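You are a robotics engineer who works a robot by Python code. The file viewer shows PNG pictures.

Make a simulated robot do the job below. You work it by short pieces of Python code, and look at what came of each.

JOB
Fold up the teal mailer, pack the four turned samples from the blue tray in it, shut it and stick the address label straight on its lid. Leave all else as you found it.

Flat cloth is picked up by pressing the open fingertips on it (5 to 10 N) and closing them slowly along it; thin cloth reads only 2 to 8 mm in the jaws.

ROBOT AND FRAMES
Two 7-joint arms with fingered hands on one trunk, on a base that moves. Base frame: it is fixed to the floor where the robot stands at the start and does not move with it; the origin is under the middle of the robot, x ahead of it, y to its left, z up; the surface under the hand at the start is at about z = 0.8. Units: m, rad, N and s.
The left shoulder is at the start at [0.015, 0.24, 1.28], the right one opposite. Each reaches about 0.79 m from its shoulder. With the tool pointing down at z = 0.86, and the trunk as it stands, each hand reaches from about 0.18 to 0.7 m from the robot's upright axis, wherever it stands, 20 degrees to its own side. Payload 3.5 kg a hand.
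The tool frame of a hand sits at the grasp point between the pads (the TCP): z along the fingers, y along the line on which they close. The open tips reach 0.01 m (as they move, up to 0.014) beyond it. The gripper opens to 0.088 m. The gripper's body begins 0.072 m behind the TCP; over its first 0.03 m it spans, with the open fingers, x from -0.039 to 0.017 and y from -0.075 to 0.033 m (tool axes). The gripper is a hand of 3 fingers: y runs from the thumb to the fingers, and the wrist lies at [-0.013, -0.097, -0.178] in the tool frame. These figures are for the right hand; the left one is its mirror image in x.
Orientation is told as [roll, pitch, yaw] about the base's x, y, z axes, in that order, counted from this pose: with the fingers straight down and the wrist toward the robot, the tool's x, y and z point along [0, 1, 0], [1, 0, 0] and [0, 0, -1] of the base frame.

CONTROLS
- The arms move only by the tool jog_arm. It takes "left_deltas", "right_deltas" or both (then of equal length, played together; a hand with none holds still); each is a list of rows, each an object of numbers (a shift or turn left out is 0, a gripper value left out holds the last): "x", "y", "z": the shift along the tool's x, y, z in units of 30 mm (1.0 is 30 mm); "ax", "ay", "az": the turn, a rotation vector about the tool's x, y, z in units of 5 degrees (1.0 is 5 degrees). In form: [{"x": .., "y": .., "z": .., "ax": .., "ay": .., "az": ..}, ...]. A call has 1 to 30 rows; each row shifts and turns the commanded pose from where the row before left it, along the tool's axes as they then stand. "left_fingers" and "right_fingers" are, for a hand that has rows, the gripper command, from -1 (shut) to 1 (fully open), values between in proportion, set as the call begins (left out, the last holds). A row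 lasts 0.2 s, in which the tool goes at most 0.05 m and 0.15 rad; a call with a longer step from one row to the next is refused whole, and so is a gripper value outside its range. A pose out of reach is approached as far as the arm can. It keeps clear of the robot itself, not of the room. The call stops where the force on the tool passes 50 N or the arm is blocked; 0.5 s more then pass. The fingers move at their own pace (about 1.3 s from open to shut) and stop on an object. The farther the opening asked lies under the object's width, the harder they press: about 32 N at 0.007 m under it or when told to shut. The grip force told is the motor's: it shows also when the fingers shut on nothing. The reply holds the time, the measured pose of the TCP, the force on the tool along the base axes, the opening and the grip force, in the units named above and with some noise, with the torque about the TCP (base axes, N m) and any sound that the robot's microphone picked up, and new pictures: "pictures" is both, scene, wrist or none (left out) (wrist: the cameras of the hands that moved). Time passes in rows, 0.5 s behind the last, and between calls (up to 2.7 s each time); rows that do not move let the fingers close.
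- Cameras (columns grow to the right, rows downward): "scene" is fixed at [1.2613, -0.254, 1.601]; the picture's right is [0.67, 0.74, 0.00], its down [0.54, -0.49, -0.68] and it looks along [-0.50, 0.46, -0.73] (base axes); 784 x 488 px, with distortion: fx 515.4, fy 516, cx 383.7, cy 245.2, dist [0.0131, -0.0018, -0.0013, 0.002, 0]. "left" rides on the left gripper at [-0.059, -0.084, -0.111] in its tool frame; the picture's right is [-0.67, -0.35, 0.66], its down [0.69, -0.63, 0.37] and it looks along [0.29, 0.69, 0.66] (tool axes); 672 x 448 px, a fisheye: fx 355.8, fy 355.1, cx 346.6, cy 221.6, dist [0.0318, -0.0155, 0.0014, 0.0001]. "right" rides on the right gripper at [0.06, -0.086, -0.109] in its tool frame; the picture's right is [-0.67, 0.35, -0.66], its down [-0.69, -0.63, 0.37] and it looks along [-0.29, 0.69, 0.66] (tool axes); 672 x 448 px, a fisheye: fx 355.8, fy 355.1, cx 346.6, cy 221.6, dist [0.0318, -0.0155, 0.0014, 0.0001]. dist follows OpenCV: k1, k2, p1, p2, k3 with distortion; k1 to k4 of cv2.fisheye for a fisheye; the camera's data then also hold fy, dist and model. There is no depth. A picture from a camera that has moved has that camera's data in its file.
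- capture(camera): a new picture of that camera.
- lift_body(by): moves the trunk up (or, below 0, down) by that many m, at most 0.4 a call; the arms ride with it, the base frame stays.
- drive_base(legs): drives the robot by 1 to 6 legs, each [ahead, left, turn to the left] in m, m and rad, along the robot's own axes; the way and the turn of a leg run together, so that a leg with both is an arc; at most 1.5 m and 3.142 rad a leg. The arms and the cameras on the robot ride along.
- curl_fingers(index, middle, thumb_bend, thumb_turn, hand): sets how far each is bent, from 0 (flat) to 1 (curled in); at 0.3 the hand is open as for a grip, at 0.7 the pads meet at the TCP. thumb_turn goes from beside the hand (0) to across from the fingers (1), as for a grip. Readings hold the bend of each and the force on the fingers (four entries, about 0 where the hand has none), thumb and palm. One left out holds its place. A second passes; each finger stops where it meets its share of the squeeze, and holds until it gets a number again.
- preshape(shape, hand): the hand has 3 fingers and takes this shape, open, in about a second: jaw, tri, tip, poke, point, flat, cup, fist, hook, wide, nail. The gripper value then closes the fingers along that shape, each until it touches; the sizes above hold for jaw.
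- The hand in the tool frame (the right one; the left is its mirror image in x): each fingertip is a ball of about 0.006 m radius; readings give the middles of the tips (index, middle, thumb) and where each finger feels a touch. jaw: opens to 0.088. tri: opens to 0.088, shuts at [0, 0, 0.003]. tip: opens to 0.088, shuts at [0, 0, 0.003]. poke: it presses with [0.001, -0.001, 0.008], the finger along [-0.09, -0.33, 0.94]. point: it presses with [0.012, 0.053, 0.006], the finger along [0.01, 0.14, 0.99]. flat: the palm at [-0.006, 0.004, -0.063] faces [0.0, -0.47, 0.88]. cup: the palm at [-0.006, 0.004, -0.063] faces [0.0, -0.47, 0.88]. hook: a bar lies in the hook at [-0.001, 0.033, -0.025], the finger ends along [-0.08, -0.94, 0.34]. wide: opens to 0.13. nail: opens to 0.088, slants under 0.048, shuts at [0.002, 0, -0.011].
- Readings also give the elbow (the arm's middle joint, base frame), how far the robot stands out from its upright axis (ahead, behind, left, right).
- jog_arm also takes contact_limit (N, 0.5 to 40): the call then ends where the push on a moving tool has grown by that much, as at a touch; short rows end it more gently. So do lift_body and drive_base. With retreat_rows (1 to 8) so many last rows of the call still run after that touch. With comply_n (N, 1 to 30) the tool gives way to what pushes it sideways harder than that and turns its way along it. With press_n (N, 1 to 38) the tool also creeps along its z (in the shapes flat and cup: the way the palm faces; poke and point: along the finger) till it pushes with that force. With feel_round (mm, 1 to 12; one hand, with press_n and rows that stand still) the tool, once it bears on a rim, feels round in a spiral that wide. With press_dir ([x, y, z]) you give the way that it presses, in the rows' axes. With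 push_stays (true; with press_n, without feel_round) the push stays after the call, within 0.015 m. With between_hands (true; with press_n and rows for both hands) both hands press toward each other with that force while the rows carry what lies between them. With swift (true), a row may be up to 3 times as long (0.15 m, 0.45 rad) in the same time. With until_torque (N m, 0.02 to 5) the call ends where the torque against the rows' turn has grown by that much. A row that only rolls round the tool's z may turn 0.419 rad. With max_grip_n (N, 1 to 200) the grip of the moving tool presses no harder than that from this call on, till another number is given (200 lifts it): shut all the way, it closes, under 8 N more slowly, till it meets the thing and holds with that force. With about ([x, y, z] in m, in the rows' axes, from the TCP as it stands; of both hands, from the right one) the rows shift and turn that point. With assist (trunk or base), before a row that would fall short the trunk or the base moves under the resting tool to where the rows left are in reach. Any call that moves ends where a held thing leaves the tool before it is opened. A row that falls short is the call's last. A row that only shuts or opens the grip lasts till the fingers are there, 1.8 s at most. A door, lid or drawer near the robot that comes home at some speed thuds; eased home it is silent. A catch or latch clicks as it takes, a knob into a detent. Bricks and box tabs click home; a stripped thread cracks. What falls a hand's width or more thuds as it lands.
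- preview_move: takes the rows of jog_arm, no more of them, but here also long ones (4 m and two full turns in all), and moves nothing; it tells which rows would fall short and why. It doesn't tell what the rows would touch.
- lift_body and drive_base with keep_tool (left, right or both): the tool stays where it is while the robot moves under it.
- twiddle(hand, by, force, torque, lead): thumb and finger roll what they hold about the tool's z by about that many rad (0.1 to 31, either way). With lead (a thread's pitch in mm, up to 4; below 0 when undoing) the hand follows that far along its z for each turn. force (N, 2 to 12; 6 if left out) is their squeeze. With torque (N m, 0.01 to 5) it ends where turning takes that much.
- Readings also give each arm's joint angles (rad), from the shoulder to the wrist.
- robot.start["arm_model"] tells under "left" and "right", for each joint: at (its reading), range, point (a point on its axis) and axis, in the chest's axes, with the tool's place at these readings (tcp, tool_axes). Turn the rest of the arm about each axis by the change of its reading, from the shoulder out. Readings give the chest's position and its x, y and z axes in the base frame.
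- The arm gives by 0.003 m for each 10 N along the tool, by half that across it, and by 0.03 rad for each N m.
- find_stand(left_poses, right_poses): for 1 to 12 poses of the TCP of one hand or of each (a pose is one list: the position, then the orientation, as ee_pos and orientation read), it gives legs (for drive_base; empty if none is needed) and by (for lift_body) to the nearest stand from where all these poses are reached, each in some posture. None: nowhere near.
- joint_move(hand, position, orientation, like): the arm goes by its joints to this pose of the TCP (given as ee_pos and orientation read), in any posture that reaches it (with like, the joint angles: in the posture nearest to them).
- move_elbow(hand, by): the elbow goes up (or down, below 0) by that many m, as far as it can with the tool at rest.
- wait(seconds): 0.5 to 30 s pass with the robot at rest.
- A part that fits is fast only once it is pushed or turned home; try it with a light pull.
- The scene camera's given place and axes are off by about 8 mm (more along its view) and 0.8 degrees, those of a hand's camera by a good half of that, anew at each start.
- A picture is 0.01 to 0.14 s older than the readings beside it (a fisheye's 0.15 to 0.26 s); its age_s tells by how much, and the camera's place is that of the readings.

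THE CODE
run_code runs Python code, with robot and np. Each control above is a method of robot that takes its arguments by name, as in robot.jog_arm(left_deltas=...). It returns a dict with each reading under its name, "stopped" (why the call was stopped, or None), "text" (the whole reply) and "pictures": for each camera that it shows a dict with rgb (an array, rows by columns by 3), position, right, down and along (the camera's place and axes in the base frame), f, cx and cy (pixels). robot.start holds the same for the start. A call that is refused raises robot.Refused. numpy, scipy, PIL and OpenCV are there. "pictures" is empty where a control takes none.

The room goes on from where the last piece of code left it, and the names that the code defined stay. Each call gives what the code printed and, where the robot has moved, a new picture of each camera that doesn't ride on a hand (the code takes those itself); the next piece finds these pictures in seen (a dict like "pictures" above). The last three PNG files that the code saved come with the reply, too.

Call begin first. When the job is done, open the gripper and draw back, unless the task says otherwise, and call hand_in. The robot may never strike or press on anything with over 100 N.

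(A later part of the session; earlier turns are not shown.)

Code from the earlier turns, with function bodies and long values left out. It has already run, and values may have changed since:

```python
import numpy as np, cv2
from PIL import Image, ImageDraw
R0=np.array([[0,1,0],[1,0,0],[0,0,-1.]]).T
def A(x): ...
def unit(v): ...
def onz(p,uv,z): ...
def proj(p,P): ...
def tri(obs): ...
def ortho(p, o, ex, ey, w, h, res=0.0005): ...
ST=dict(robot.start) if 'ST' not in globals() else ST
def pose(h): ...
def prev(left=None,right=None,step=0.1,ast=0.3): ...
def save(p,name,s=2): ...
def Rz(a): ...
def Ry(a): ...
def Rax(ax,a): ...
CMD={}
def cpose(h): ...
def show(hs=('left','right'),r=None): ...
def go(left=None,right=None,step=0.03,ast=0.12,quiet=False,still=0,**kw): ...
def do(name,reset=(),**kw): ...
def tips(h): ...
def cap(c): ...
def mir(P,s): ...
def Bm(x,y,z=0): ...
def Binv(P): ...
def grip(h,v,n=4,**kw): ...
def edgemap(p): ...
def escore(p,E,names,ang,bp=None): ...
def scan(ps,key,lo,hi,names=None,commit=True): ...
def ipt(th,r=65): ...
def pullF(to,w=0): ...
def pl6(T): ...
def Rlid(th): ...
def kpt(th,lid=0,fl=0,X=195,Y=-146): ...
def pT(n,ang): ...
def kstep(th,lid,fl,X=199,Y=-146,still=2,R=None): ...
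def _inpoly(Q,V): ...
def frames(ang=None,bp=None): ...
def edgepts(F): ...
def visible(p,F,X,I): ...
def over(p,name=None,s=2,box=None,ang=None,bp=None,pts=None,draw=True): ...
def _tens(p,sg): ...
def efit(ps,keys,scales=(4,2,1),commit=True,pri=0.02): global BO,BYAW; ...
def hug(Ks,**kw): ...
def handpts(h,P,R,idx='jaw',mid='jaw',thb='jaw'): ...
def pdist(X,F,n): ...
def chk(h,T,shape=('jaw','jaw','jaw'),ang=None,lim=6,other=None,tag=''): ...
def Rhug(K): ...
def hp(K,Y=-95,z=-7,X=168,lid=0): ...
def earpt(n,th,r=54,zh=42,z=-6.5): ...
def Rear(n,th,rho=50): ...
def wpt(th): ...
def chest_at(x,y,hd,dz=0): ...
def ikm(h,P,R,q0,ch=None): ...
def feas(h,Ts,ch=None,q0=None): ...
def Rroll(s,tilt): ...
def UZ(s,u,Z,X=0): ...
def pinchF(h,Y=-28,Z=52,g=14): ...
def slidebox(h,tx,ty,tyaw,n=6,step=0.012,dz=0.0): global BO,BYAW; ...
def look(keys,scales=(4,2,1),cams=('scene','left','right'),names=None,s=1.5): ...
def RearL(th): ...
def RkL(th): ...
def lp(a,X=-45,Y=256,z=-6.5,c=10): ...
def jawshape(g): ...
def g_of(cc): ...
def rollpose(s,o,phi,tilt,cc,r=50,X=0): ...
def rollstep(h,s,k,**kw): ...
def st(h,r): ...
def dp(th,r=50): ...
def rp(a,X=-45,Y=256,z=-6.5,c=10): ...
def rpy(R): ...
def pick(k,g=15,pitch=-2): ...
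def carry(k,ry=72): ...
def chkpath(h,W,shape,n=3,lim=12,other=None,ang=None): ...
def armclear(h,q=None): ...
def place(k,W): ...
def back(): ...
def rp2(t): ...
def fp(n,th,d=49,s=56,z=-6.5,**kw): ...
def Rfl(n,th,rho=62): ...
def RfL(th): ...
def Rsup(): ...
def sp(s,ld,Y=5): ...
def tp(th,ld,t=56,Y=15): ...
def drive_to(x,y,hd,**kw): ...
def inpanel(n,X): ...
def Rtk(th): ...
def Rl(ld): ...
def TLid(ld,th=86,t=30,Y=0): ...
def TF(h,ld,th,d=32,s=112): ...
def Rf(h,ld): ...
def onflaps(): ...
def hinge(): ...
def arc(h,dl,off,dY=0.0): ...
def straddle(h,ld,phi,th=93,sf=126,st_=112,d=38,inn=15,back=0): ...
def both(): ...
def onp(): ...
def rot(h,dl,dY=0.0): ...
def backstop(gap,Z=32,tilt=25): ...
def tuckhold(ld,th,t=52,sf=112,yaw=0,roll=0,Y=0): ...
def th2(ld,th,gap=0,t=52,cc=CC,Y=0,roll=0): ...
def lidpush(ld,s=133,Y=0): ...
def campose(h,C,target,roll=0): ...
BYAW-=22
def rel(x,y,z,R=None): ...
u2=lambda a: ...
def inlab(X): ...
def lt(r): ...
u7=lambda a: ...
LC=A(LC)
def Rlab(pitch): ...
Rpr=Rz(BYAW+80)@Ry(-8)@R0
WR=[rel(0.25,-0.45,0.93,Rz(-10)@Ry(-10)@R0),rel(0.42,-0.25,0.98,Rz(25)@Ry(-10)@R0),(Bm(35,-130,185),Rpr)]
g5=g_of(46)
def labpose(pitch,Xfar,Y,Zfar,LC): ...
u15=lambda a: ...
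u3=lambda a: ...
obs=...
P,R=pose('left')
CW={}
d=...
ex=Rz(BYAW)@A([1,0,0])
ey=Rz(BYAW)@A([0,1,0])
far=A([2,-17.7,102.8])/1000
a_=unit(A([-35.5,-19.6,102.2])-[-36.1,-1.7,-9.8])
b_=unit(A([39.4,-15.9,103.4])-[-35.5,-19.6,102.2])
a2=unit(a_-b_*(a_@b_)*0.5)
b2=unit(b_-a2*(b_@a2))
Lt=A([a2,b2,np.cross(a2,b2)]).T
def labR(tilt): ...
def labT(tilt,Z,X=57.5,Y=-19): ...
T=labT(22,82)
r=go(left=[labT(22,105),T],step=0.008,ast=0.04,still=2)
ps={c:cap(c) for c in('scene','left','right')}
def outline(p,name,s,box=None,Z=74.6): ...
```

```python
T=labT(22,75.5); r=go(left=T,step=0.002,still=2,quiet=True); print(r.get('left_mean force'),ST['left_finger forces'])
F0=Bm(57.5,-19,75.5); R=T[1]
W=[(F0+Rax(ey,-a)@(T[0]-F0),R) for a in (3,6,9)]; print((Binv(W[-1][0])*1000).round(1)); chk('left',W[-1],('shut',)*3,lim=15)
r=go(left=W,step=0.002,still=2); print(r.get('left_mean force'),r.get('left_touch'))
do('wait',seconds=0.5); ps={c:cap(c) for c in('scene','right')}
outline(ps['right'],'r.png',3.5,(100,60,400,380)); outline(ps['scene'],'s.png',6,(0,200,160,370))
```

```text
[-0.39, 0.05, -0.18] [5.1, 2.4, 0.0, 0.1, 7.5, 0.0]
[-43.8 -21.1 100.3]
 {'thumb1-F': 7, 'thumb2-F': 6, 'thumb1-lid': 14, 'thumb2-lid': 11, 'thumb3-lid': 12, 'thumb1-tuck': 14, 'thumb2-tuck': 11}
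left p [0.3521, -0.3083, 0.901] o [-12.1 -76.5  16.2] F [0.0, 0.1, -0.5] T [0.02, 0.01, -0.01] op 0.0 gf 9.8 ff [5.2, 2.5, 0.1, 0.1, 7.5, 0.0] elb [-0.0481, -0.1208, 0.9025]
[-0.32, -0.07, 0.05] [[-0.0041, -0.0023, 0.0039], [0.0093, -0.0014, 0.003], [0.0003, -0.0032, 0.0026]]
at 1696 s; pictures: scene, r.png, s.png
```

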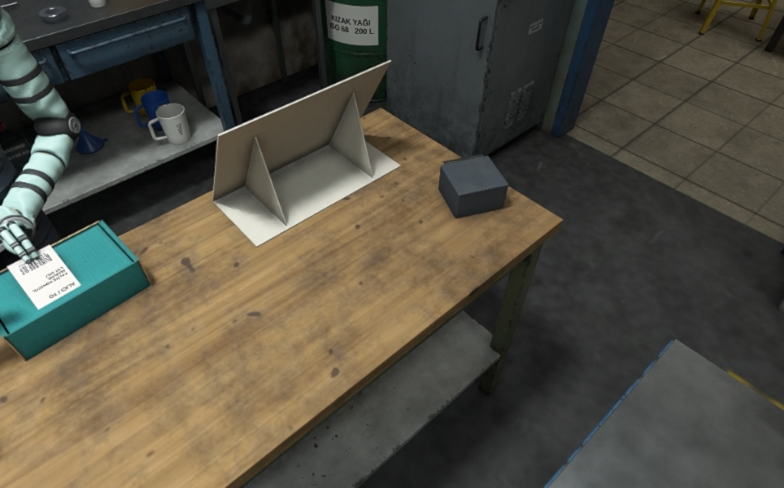

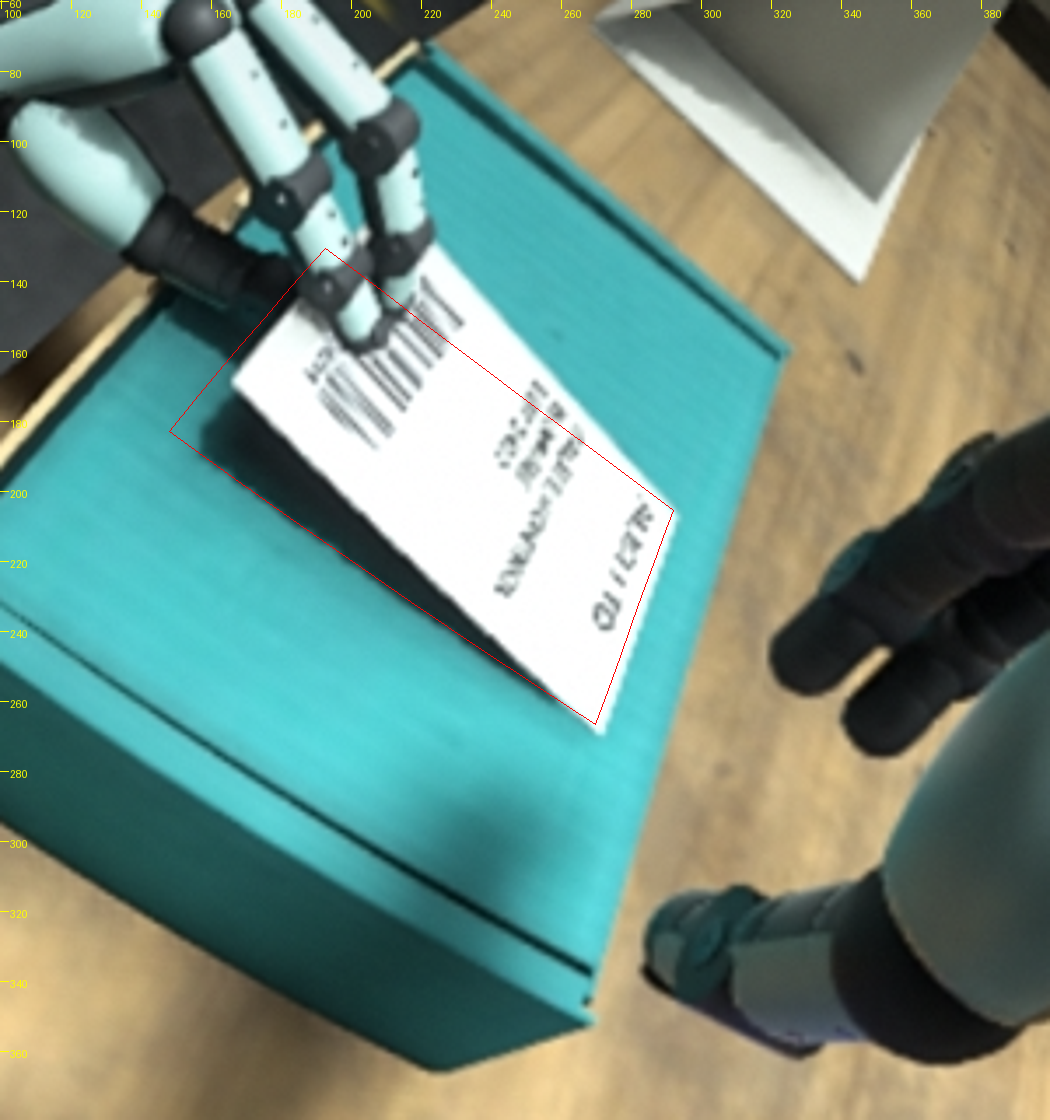

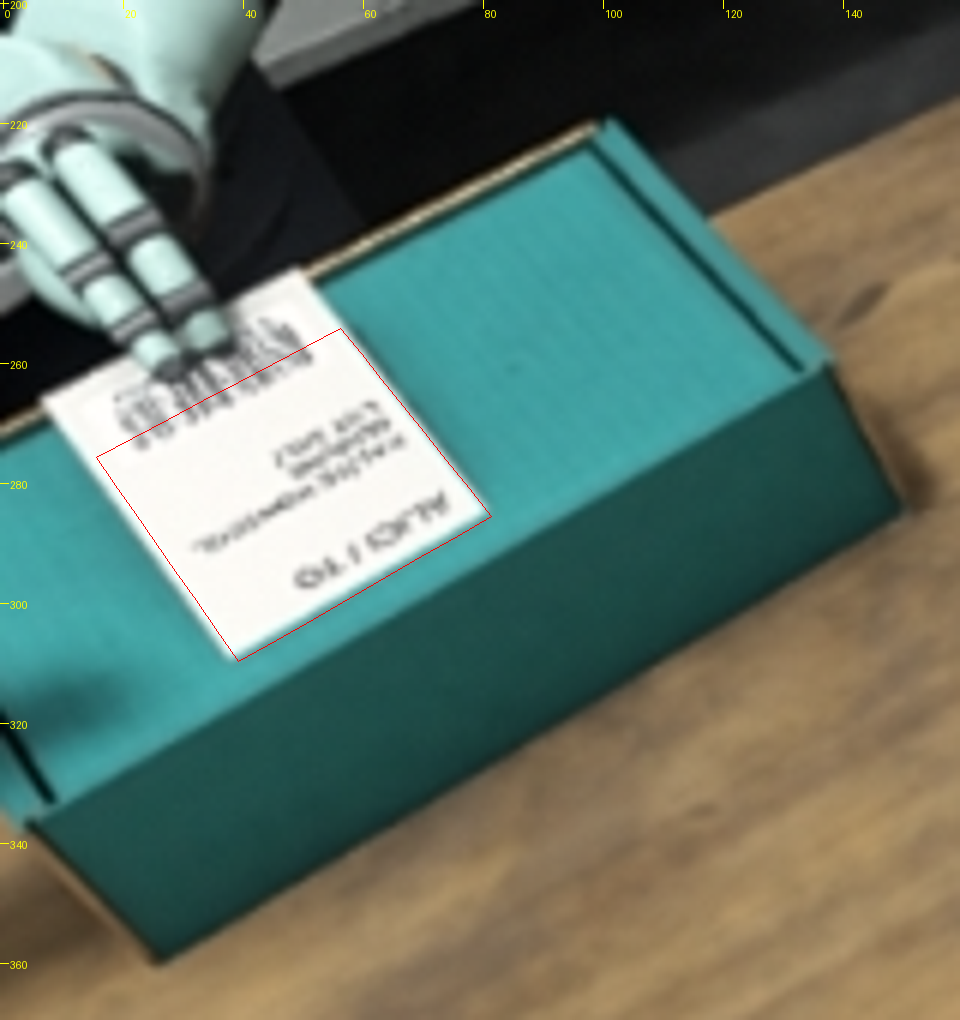

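```python
Rpr=Rz(BYAW+88)@Ry(0)@R0; print(ST['right_fingertips'])
W=[(Bm(42,-19,150),Rpr),(Bm(42,-19,94),Rpr)]
print(feas('right',W)); chk('right',(Bm(42,-19,84),Rpr),jawshape(g5),lim=20,other=(cpose('left'),('shut',)*3))
r=go(right=W,step=0.015,still=1); assert not r['short'] and not r['stopped']
r=go(right=(Bm(42,-19,78),Rpr),step=0.002,contact_limit=2.5); both()
r=go(right=cpose('right'),still=8,press_n=10,push_stays=True,quiet=True); both()
do('wait',seconds=1.0); ps={c:cap(c) for c in('scene','right')}
outline(ps['right'],'r.png',2); outline(ps['scene'],'s.png',6,(0,200,160,370)); show()
```

```text
[[0.0052, 0.0224, 0.0041], [-0.0084, 0.0228, 0.0032], [-0.0006, -0.0234, 0.0037]]
0/0.64j2 0/0.58j2
 {'middle2-K': 17, 'index1-lid': 14, 'index2-lid': 1, 'middle1-lid': 13, 'middle2-lid': 0, 'thumb2-lid': 18, 'thumb3-lid': 1}
right p [0.4385, -0.3029, 0.8938] o [ 0.   0.1 91. ] F [-0.2, -1.0, -0.3] T [-0.02, 0.0, 0.0] op 0.0313 gf 0.1 ff [0.0, 0.1, 0.0, 0.1, 0.0, 0.1] elb [0.253, -0.6098, 1.088]
  >> stopped in row 4 (right hand): the force on the tool changed by as much as was asked; the commanded pose now lies on the row's line, as far along as the tool got
right p [0.4373, -0.303, 0.8911] o [ 0.   0.1 91. ] F [0.5, -0.1, 0.6] T [0.0, 0.04, 0.02] op 0.034 gf 0.0 ff [0.0, 0.0, 0.1, 0.0, 0.0, 0.1] elb [0.2507, -0.6096, 1.0853]
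l [[-39.0, -25.0, 100.0], [-39.0, -11.0, 101.0], [-42.0, -22.0, 92.0]] ff [5.3, 2.5, 0.0, 0.0, 7.7, 0.1] F [ 0.6 -0.6 -0.4]
r [[38.0, 3.0, 87.0], [52.0, 3.0, 88.0], [43.0, -43.0, 87.0]] ff [0.0, 0.0, 0.1, 0.0, 0.0, 0.1] F [ 0.5 -0.1  0.6]
l [[-39.0, -25.0, 100.0], [-40.0, -12.0, 100.0], [-43.0, -22.0, 92.0]] ff [4.7, 2.0, 0.0, 0.0, 8.7, 0.0] F [ 0.4  0.5 -1.7]
r [[38.0, 5.0, 86.0], [51.0, 4.0, 87.0], [41.0, -42.0, 88.0]] ff [6.4, 0.2, 0.0, 0.1, 3.4, 0.0] F [2.1 0.7 9.7]
left p [0.3518, -0.3087, 0.8997] o [-12.3 -76.5  16.3] F [0.2, -0.1, -1.9] T [0.05, -0.07, 0.02] op 0.0 gf 10.3 ff [4.6, 1.8, 0.0, 0.0, 8.8, 0.1] elb [-0.0457, -0.1177, 0.9025]
right p [0.436, -0.3017, 0.8902] o [-0.1 -0.5 91. ] F [0.1, 0.6, 9.4] T [0.24, 0.05, -0.01] op 0.0336 gf 0.0 ff [10.2, 0.1, 0.1, 0.1, 0.2, 0.1] elb [0.2512, -0.6078, 1.0845]
at 1703 s; pictures: scene, r.png, s.png
```

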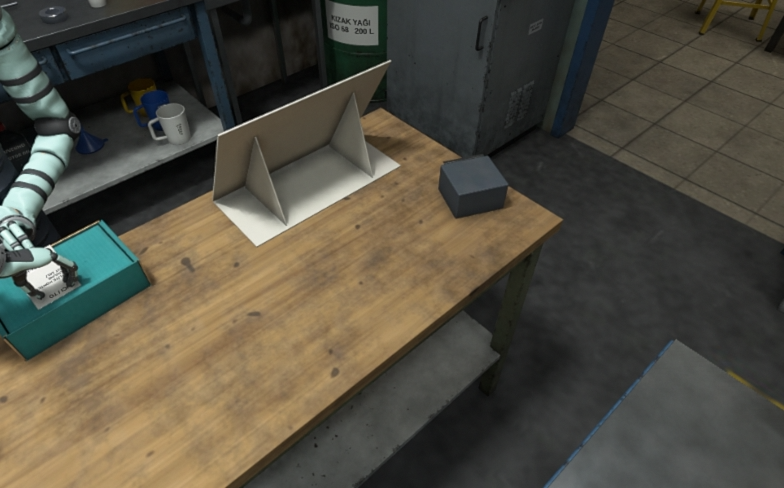

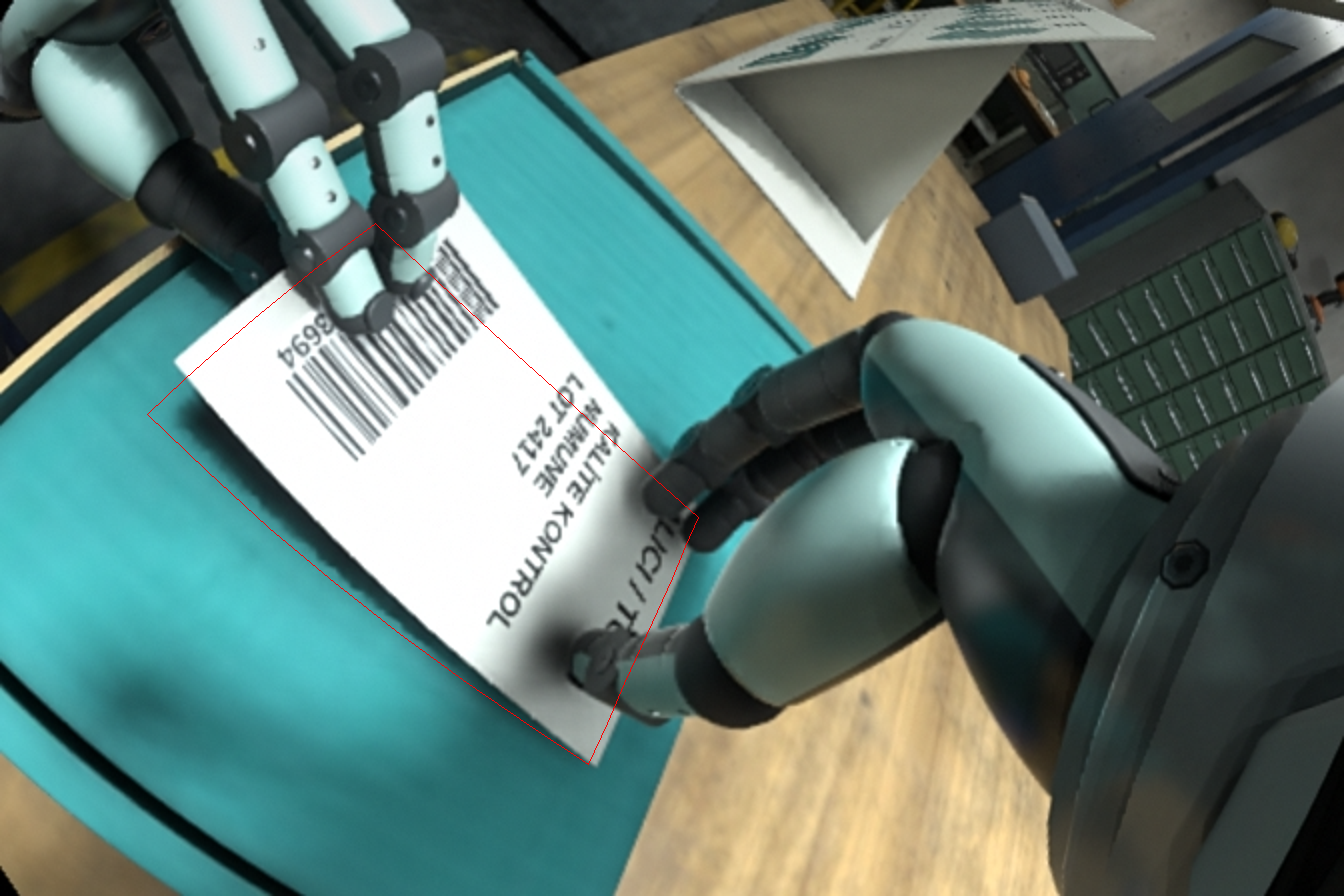

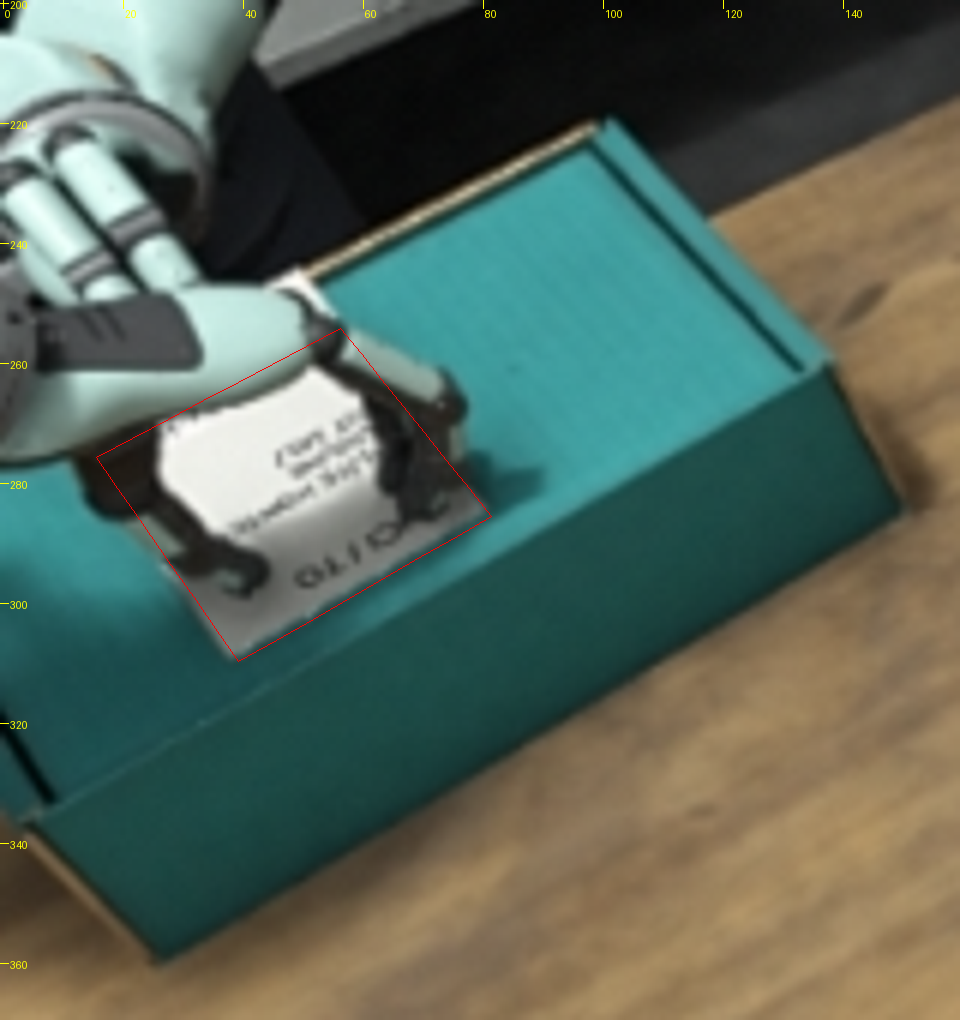

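```python
P,R=pose('left'); CMD['left']=(P,R)
r=go(left=(P+[0,0,0.001],R),left_fingers=-0.8,still=4,quiet=True); both()
r=go(left=(P+[0,0,0.001]-0.014*ex,R),step=0.003,quiet=True); both()
r=go(left=(P+[0,0,0.003]-0.035*ex,R),step=0.004,quiet=True); both()
do('wait',seconds=1.5); both(); ps={c:cap(c) for c in('scene','right')}
outline(ps['right'],'r.png',2); outline(ps['scene'],'s.png',6,(0,200,160,370)); show()
```

```text
l [[-38.0, -25.0, 106.0], [-38.0, -13.0, 107.0], [-44.0, -22.0, 89.0]] ff [0.0, 0.1, 0.0, 0.1, 2.7, 0.0] F [-0.2  0.3 -2.1]
r [[37.0, 4.0, 85.0], [51.0, 4.0, 87.0], [41.0, -42.0, 86.0]] ff [10.9, 0.0, 0.0, 0.0, 0.1, 0.0] F [ 0.2 -0.7 11.5]
l [[-52.0, -24.0, 107.0], [-51.0, -12.0, 107.0], [-57.0, -22.0, 90.0]] ff [0.0, 0.1, 0.0, 0.0, 1.4, 0.0] F [ 0.6  0.1 -2.3]
r [[40.0, 4.0, 85.0], [53.0, 3.0, 85.0], [43.0, -43.0, 86.0]] ff [4.2, 0.0, 0.0, 0.0, 4.6, 0.0] F [ 1.4 -0.2  9.5]
l [[-73.0, -26.0, 114.0], [-73.0, -12.0, 114.0], [-80.0, -22.0, 94.0]] ff [0.0, 0.2, 0.0, 0.1, 0.1, 0.0] F [ 0.8  0.6 -0.3]
r [[39.0, 4.0, 81.0], [53.0, 2.0, 82.0], [42.0, -44.0, 83.0]] ff [5.4, 1.5, 0.0, 0.0, 3.8, 0.1] F [-1.4 -0.3 11.2]
l [[-73.0, -26.0, 115.0], [-73.0, -12.0, 114.0], [-80.0, -23.0, 94.0]] ff [0.0, 0.0, 0.0, 0.0, 0.1, 0.0] F [ 0.5 -0.6  0.1]
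r [[39.0, 3.0, 81.0], [53.0, 2.0, 82.0], [43.0, -44.0, 82.0]] ff [0.0, 5.6, 0.1, 0.1, 4.9, 0.0] F [ 0.7 -0.3 10.8]
left p [0.316, -0.3114, 0.9052] o [-12.3 -76.5  16.2] F [0.5, -0.6, 0.1] T [-0.02, -0.04, 0.03] op 0.0113 gf 0.1 ff [0.0, 0.0, 0.0, 0.0, 0.1, 0.0] elb [-0.0752, -0.1139, 0.908]
right p [0.4379, -0.303, 0.885] o [-0.3  0.  91. ] F [0.7, -0.3, 10.8] T [-0.03, -0.02, 0.01] op 0.0332 gf 0.0 ff [0.0, 5.6, 0.1, 0.1, 4.9, 0.0] elb [0.2525, -0.6044, 1.0806]
at 1710 s; pictures: scene, r.png, s.png
```

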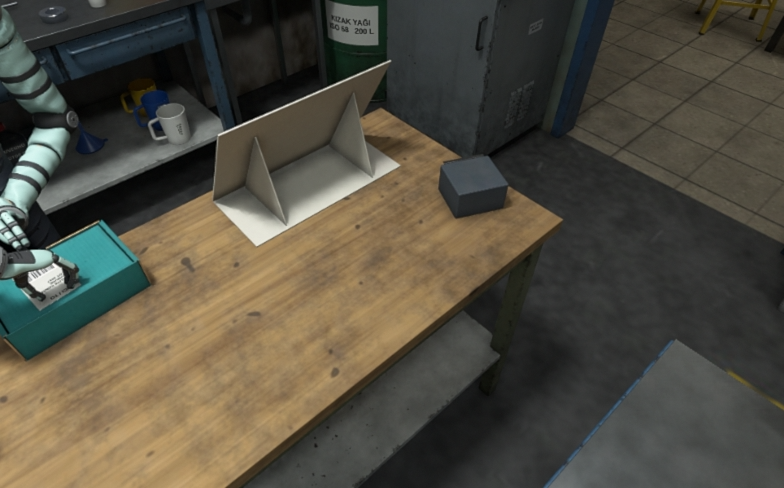

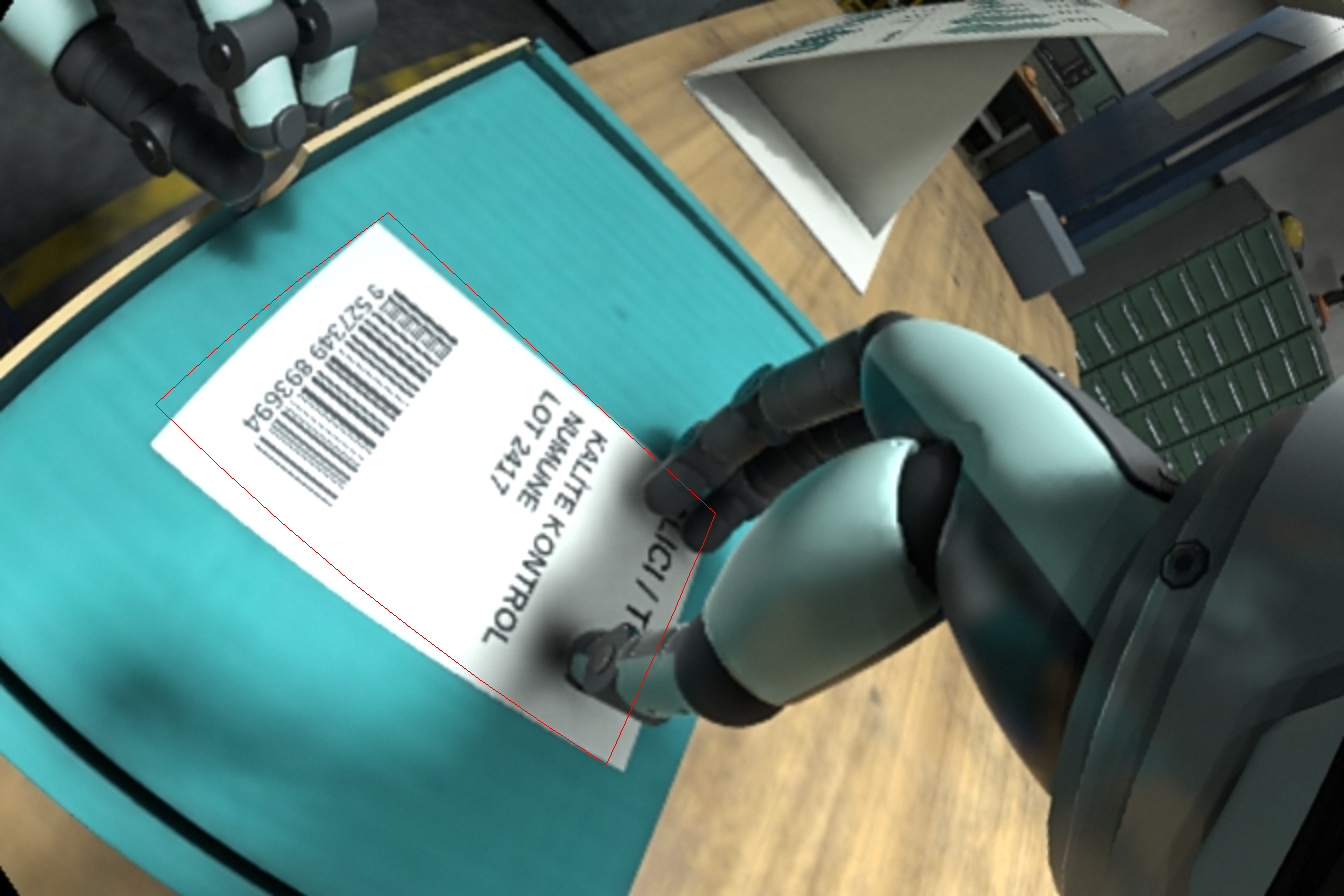

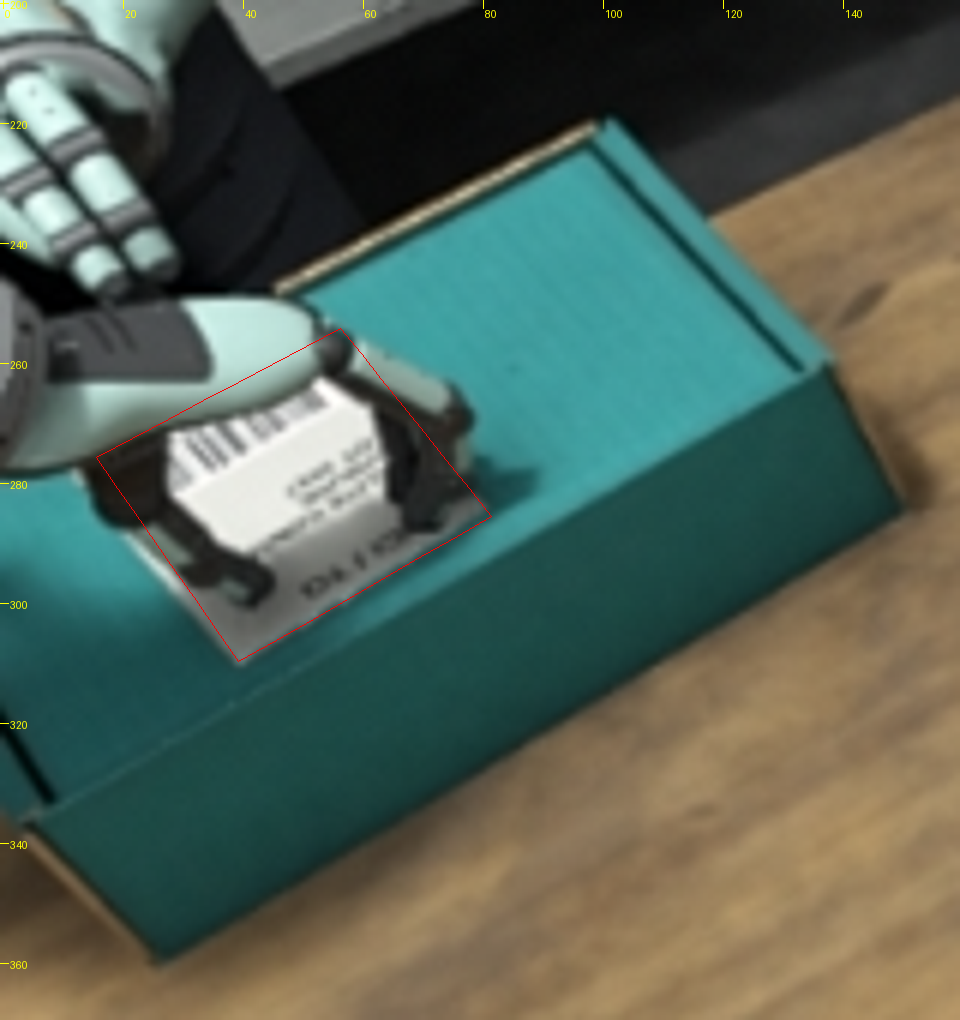

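```python
P,R=cpose('left'); r=go(left=(P+[0,0,0.04]-0.05*ex+0.05*ey,R),step=0.015,quiet=True)
P,R=pose('right'); CMD['right']=(P,R); r=go(right=(P+[0,0,0.02],R),step=0.004,quiet=True); both()
TV=(Bm(60,10,135),Rz(BYAW+80)@Ry(12)@R0); print(feas('right',[TV]))
r=go(right=[(P+[0,0,0.05],R),TV],step=0.015)
do('wait',seconds=1.0); ps={c:cap(c) for c in('scene','right')}; print(Binv(ps['right']['position'])*1000)
def lidview(p,name,res=0.0002):
    n=unit([-0.026,0,1]); a=unit(Rz(BYAW)@A([1,0,0.026])); ey=Rz(BYAW)@A([0,1,0])
    im=ortho(p,Bm(0,0,73.2)+0.1*a+0.14*ey,-ey,-a,0.28,0.2,res); Image.fromarray(im).save(name); return im
imr=lidview(ps['right'],'a.png'); ims=lidview(ps['scene'],'b.png')
```

```text
l [[-122.0, 26.0, 154.0], [-123.0, 40.0, 153.0], [-129.0, 30.0, 133.0]] ff [0.0, 0.0, 0.1, 0.1, 0.0, 0.0] F [-0.3  0.3 -0.2]
r [[37.0, 4.0, 98.0], [51.0, 4.0, 97.0], [41.0, -43.0, 98.0]] ff [0.1, 0.0, 0.0, 0.0, 0.0, 0.0] F [-0.5 -0.1 -0.1]
0/0.42j2
right p [0.4526, -0.2733, 0.9331] o [-0.2 12.3 83.4] F [0.4, -0.5, 0.3] T [0.01, 0.01, -0.02] op 0.0337 gf 0.1 ff [0.0, 0.0, 0.1, 0.0, 0.0, 0.0] elb [0.2577, -0.5367, 1.144]
[ -5.9315 -38.5141 265.8364]
at 1716 s; pictures: scene, a.png, b.png
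```

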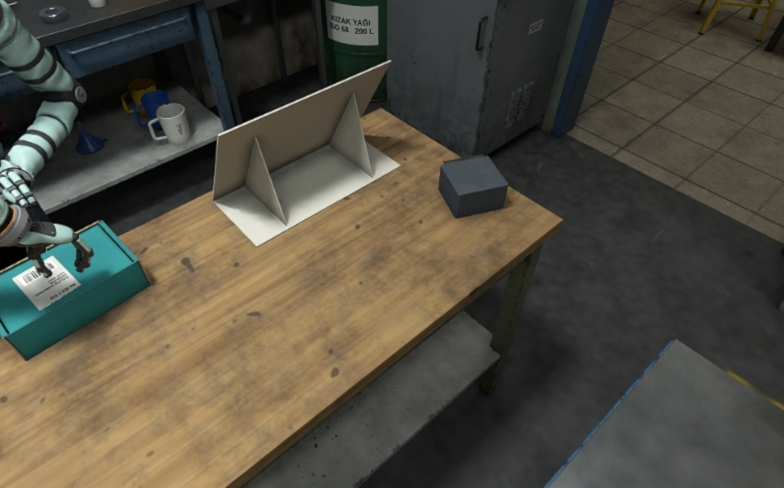

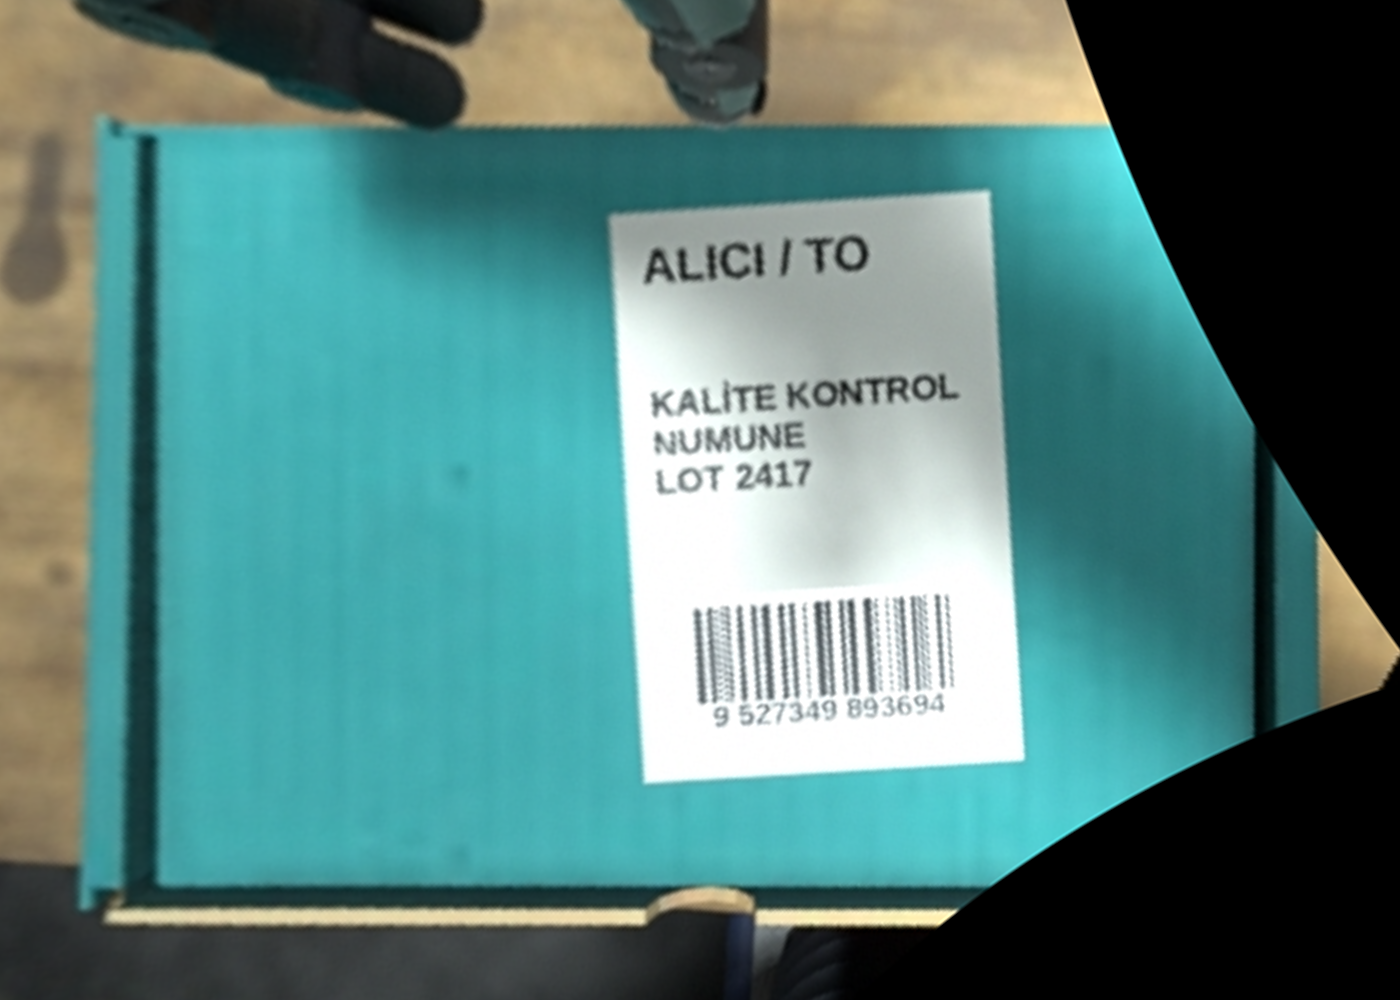

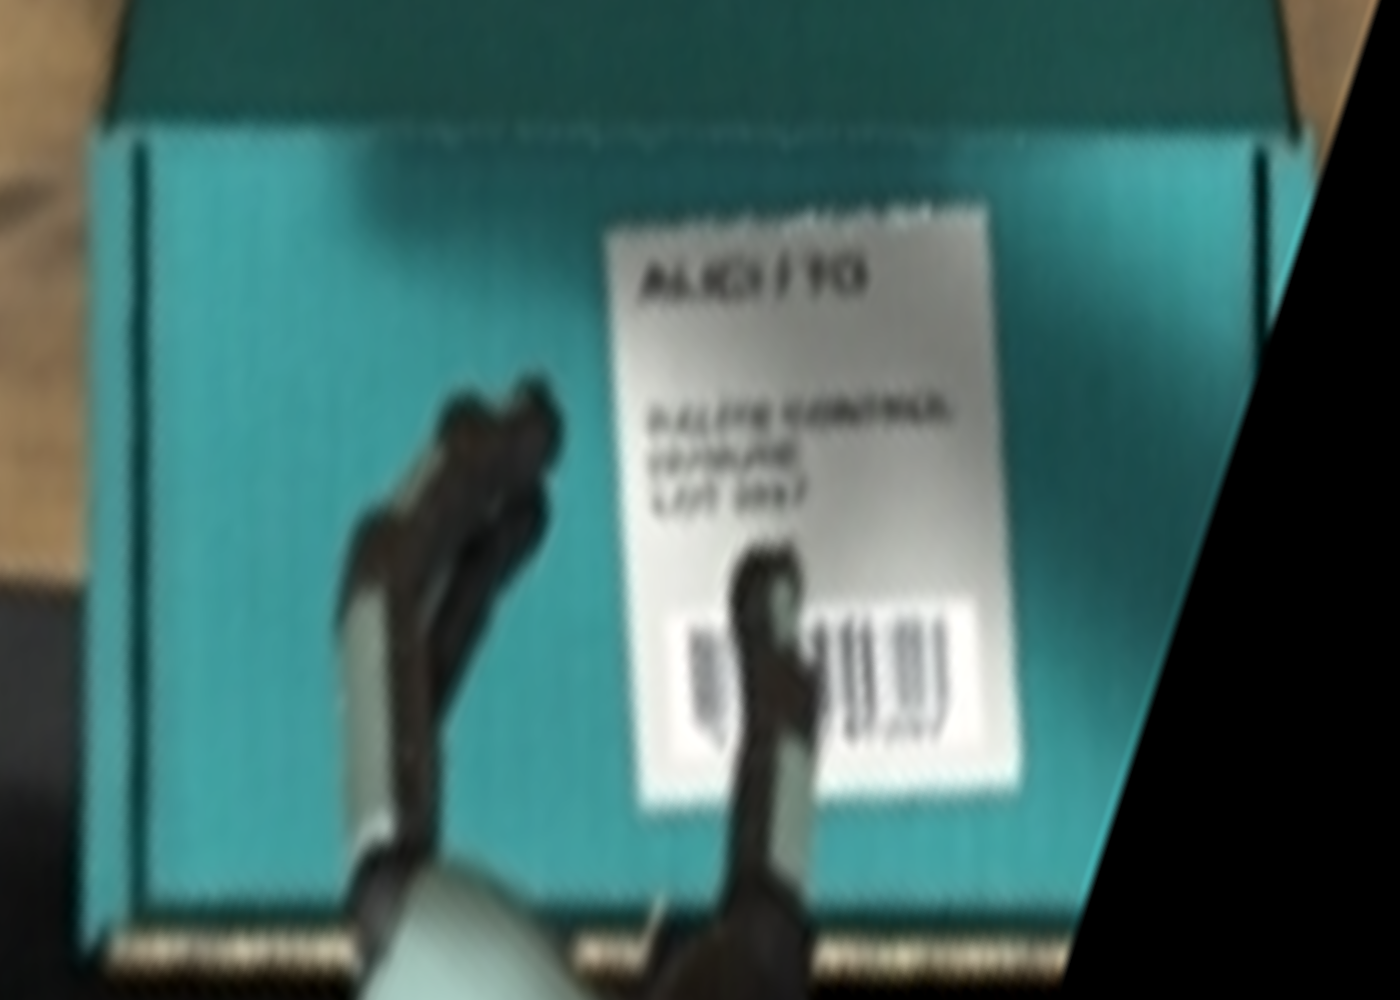

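```python
def labang(im):
    f=im.astype(np.float32); m=((f[...,0]>0.82*f[...,1])&(f.mean(2)>95)&(f[...,2]>0.85*f[...,0])).astype(np.uint8)
    m[:140]=0; m[880:]=0; m=cv2.morphologyEx(m,cv2.MORPH_CLOSE,np.ones((25,25),np.uint8)); m=cv2.morphologyEx(m,cv2.MORPH_OPEN,np.ones((25,25),np.uint8))
    c=max(cv2.findContours(m,cv2.RETR_EXTERNAL,cv2.CHAIN_APPROX_NONE)[0],key=cv2.contourArea); (u,v),(w,h),a=cv2.minAreaRect(c); a=(a+45)%90-45
    print('label centre X,Y',round(100-v*0.2,1),round(140-u*0.2,1),'size',round(w*.2,1),round(h*.2,1),'yaw',round(-a,2)); return 100-v*0.2,140-u*0.2,-a
lx,ly,la=labang(imr)
r=grip('right',g_of(92),5); print(ST['right_fingertips'])
Rw=Rz(BYAW+22)@Ry(1.5)@R0
W=[(Bm(lx,ly,130),Rw),(Bm(lx,ly,90),Rw)]; print(feas('right',W)); chk('right',(Bm(lx,ly,83),Rw),jawshape(g_of(92)),lim=8,other=(cpose('left'),('shut',)*3))
r=go(right=W,step=0.015,still=1); assert not r['short'] and not r['stopped']; both()
r=go(right=cpose('right'),still=7,press_n=4,quiet=True); both()
```

```text
label centre X,Y 2.6 -23.3 size 114.0 76.1 yaw 3.56
[[0.0048, 0.0447, 0.0039], [-0.0091, 0.0462, 0.0036], [-0.0001, -0.0458, 0.0021]]
0/0.61j2 0/0.62j2
 {'index2-lid': -1, 'middle2-lid': -2, 'thumb3-lid': 4}
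right p [0.3958, -0.309, 0.8877] o [ 0.2  1.6 25.2] F [0.7, 0.0, 0.7] T [0.01, -0.03, -0.03] op 0.0814 gf 0.1 ff [0.0, 0.0, 0.0, 0.1, 0.0, 0.0] elb [0.2539, -0.6401, 1.0922]
l [[-122.0, 26.0, 154.0], [-123.0, 40.0, 153.0], [-129.0, 30.0, 133.0]] ff [0.1, 0.0, 0.1, 0.1, 0.0, 0.0] F [0.  0.8 0. ]
r [[41.0, -2.0, 83.0], [47.0, -15.0, 83.0], [-41.0, -41.0, 87.0]] ff [0.0, 0.0, 0.0, 0.1, 0.0, 0.0] F [ 0.7 -0.   0.7]
l [[-123.0, 26.0, 154.0], [-123.0, 40.0, 153.0], [-129.0, 29.0, 133.0]] ff [0.0, 0.0, 0.0, 0.0, 0.0, 0.1] F [0.  0.4 0.3]
r [[41.0, -3.0, 82.0], [47.0, -15.0, 82.0], [-41.0, -41.0, 86.0]] ff [0.1, 3.7, 0.1, 0.1, 0.0, 0.0] F [-0.4  0.2  4. ]
at 1722 s; pictures: scene
```

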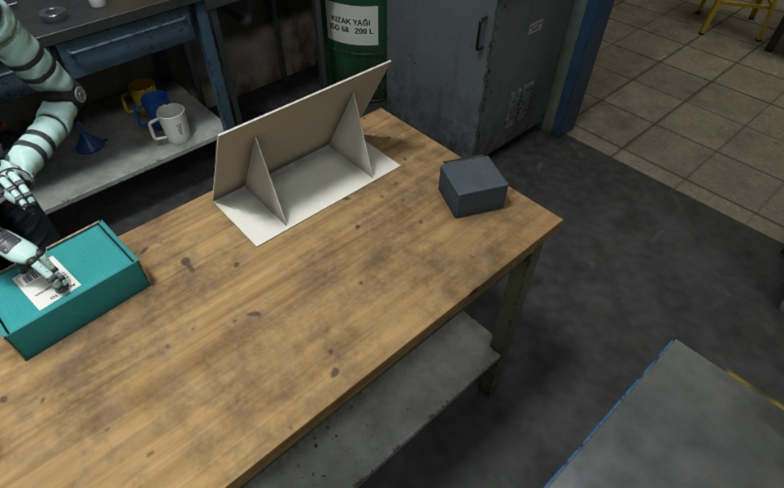

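```python
for k in range(5):
    P,R=pose('right'); CMD['right']=(P,R); f=tips('right')[1]; Q=Rax(Rz(BYAW+22)@A([0,1,0]),-1.8 if k==0 else -0.9)
    r=go(right=(f+Q@(P-f),Q@R),still=4,press_n=4,quiet=True); ff=ST['right_finger forces']; print(ff,(Binv(tips('right'))*1000)[:,2].round(1))
    if ff[4]>1.4: break
P,R=pose('right'); CMD['right']=(P,R); c=Bm(45,-21,0); Q=Rz(-3.6); c[2]=P[2]
r=go(right=(c+Q@(P-c),Q@R),step=0.001,ast=0.012,still=2,press_n=4); both(); print(r.get('right_mean force'))
P,R=pose('right'); CMD['right']=(P,R); r=go(right=(P+[0,0,0.02],R),step=0.004,quiet=True)
r=go(right=[(P+[0,0,0.05],R),TV],step=0.015,quiet=True)
ps=look(['x','y','yaw'],scales=(2,1),cams=('scene','right')); imr=lidview(ps['right'],'a.png'); labang(imr)
```

```text
[0.1, 3.3, 0.0, 0.0, 0.1, 0.0] [80.6 81.  81.8]
[0.0, 3.7, 0.0, 0.1, 0.0, 0.0] [80.6 81.7 80.7]
[0.0, 3.8, 0.1, 0.1, 0.1, 0.0] [81.8 83.2 80. ]
[0.0, 2.2, 0.0, 0.0, 1.5, 0.0] [82.7 84.2 80.2]
right p [0.3953, -0.3075, 0.8825] o [-0.1 -3.1 21.9] F [-0.5, -0.5, 2.5] T [-0.02, -0.01, 0.03] op 0.0788 gf 0.0 ff [0.1, 1.6, 0.0, 0.0, 1.4, 0.1] elb [0.2538, -0.6413, 1.0787]
l [[-123.0, 25.0, 154.0], [-123.0, 40.0, 153.0], [-129.0, 29.0, 133.0]] ff [0.0, 0.1, 0.0, 0.1, 0.0, 0.0] F [ 0.2 -0.   0.3]
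r [[41.0, -3.0, 81.0], [48.0, -15.0, 83.0], [-44.0, -37.0, 78.0]] ff [0.1, 1.6, 0.0, 0.0, 1.4, 0.1] F [-0.5 -0.5  2.5]
[-0.43, -1.26, 3.71]
efit [ 0.392  -0.2855] 3.1 {} 949
label centre X,Y 3.5 -23.4 size 113.7 75.9 yaw 3.67
at 1734 s; pictures: scene, s.png, r.png, a.png
```

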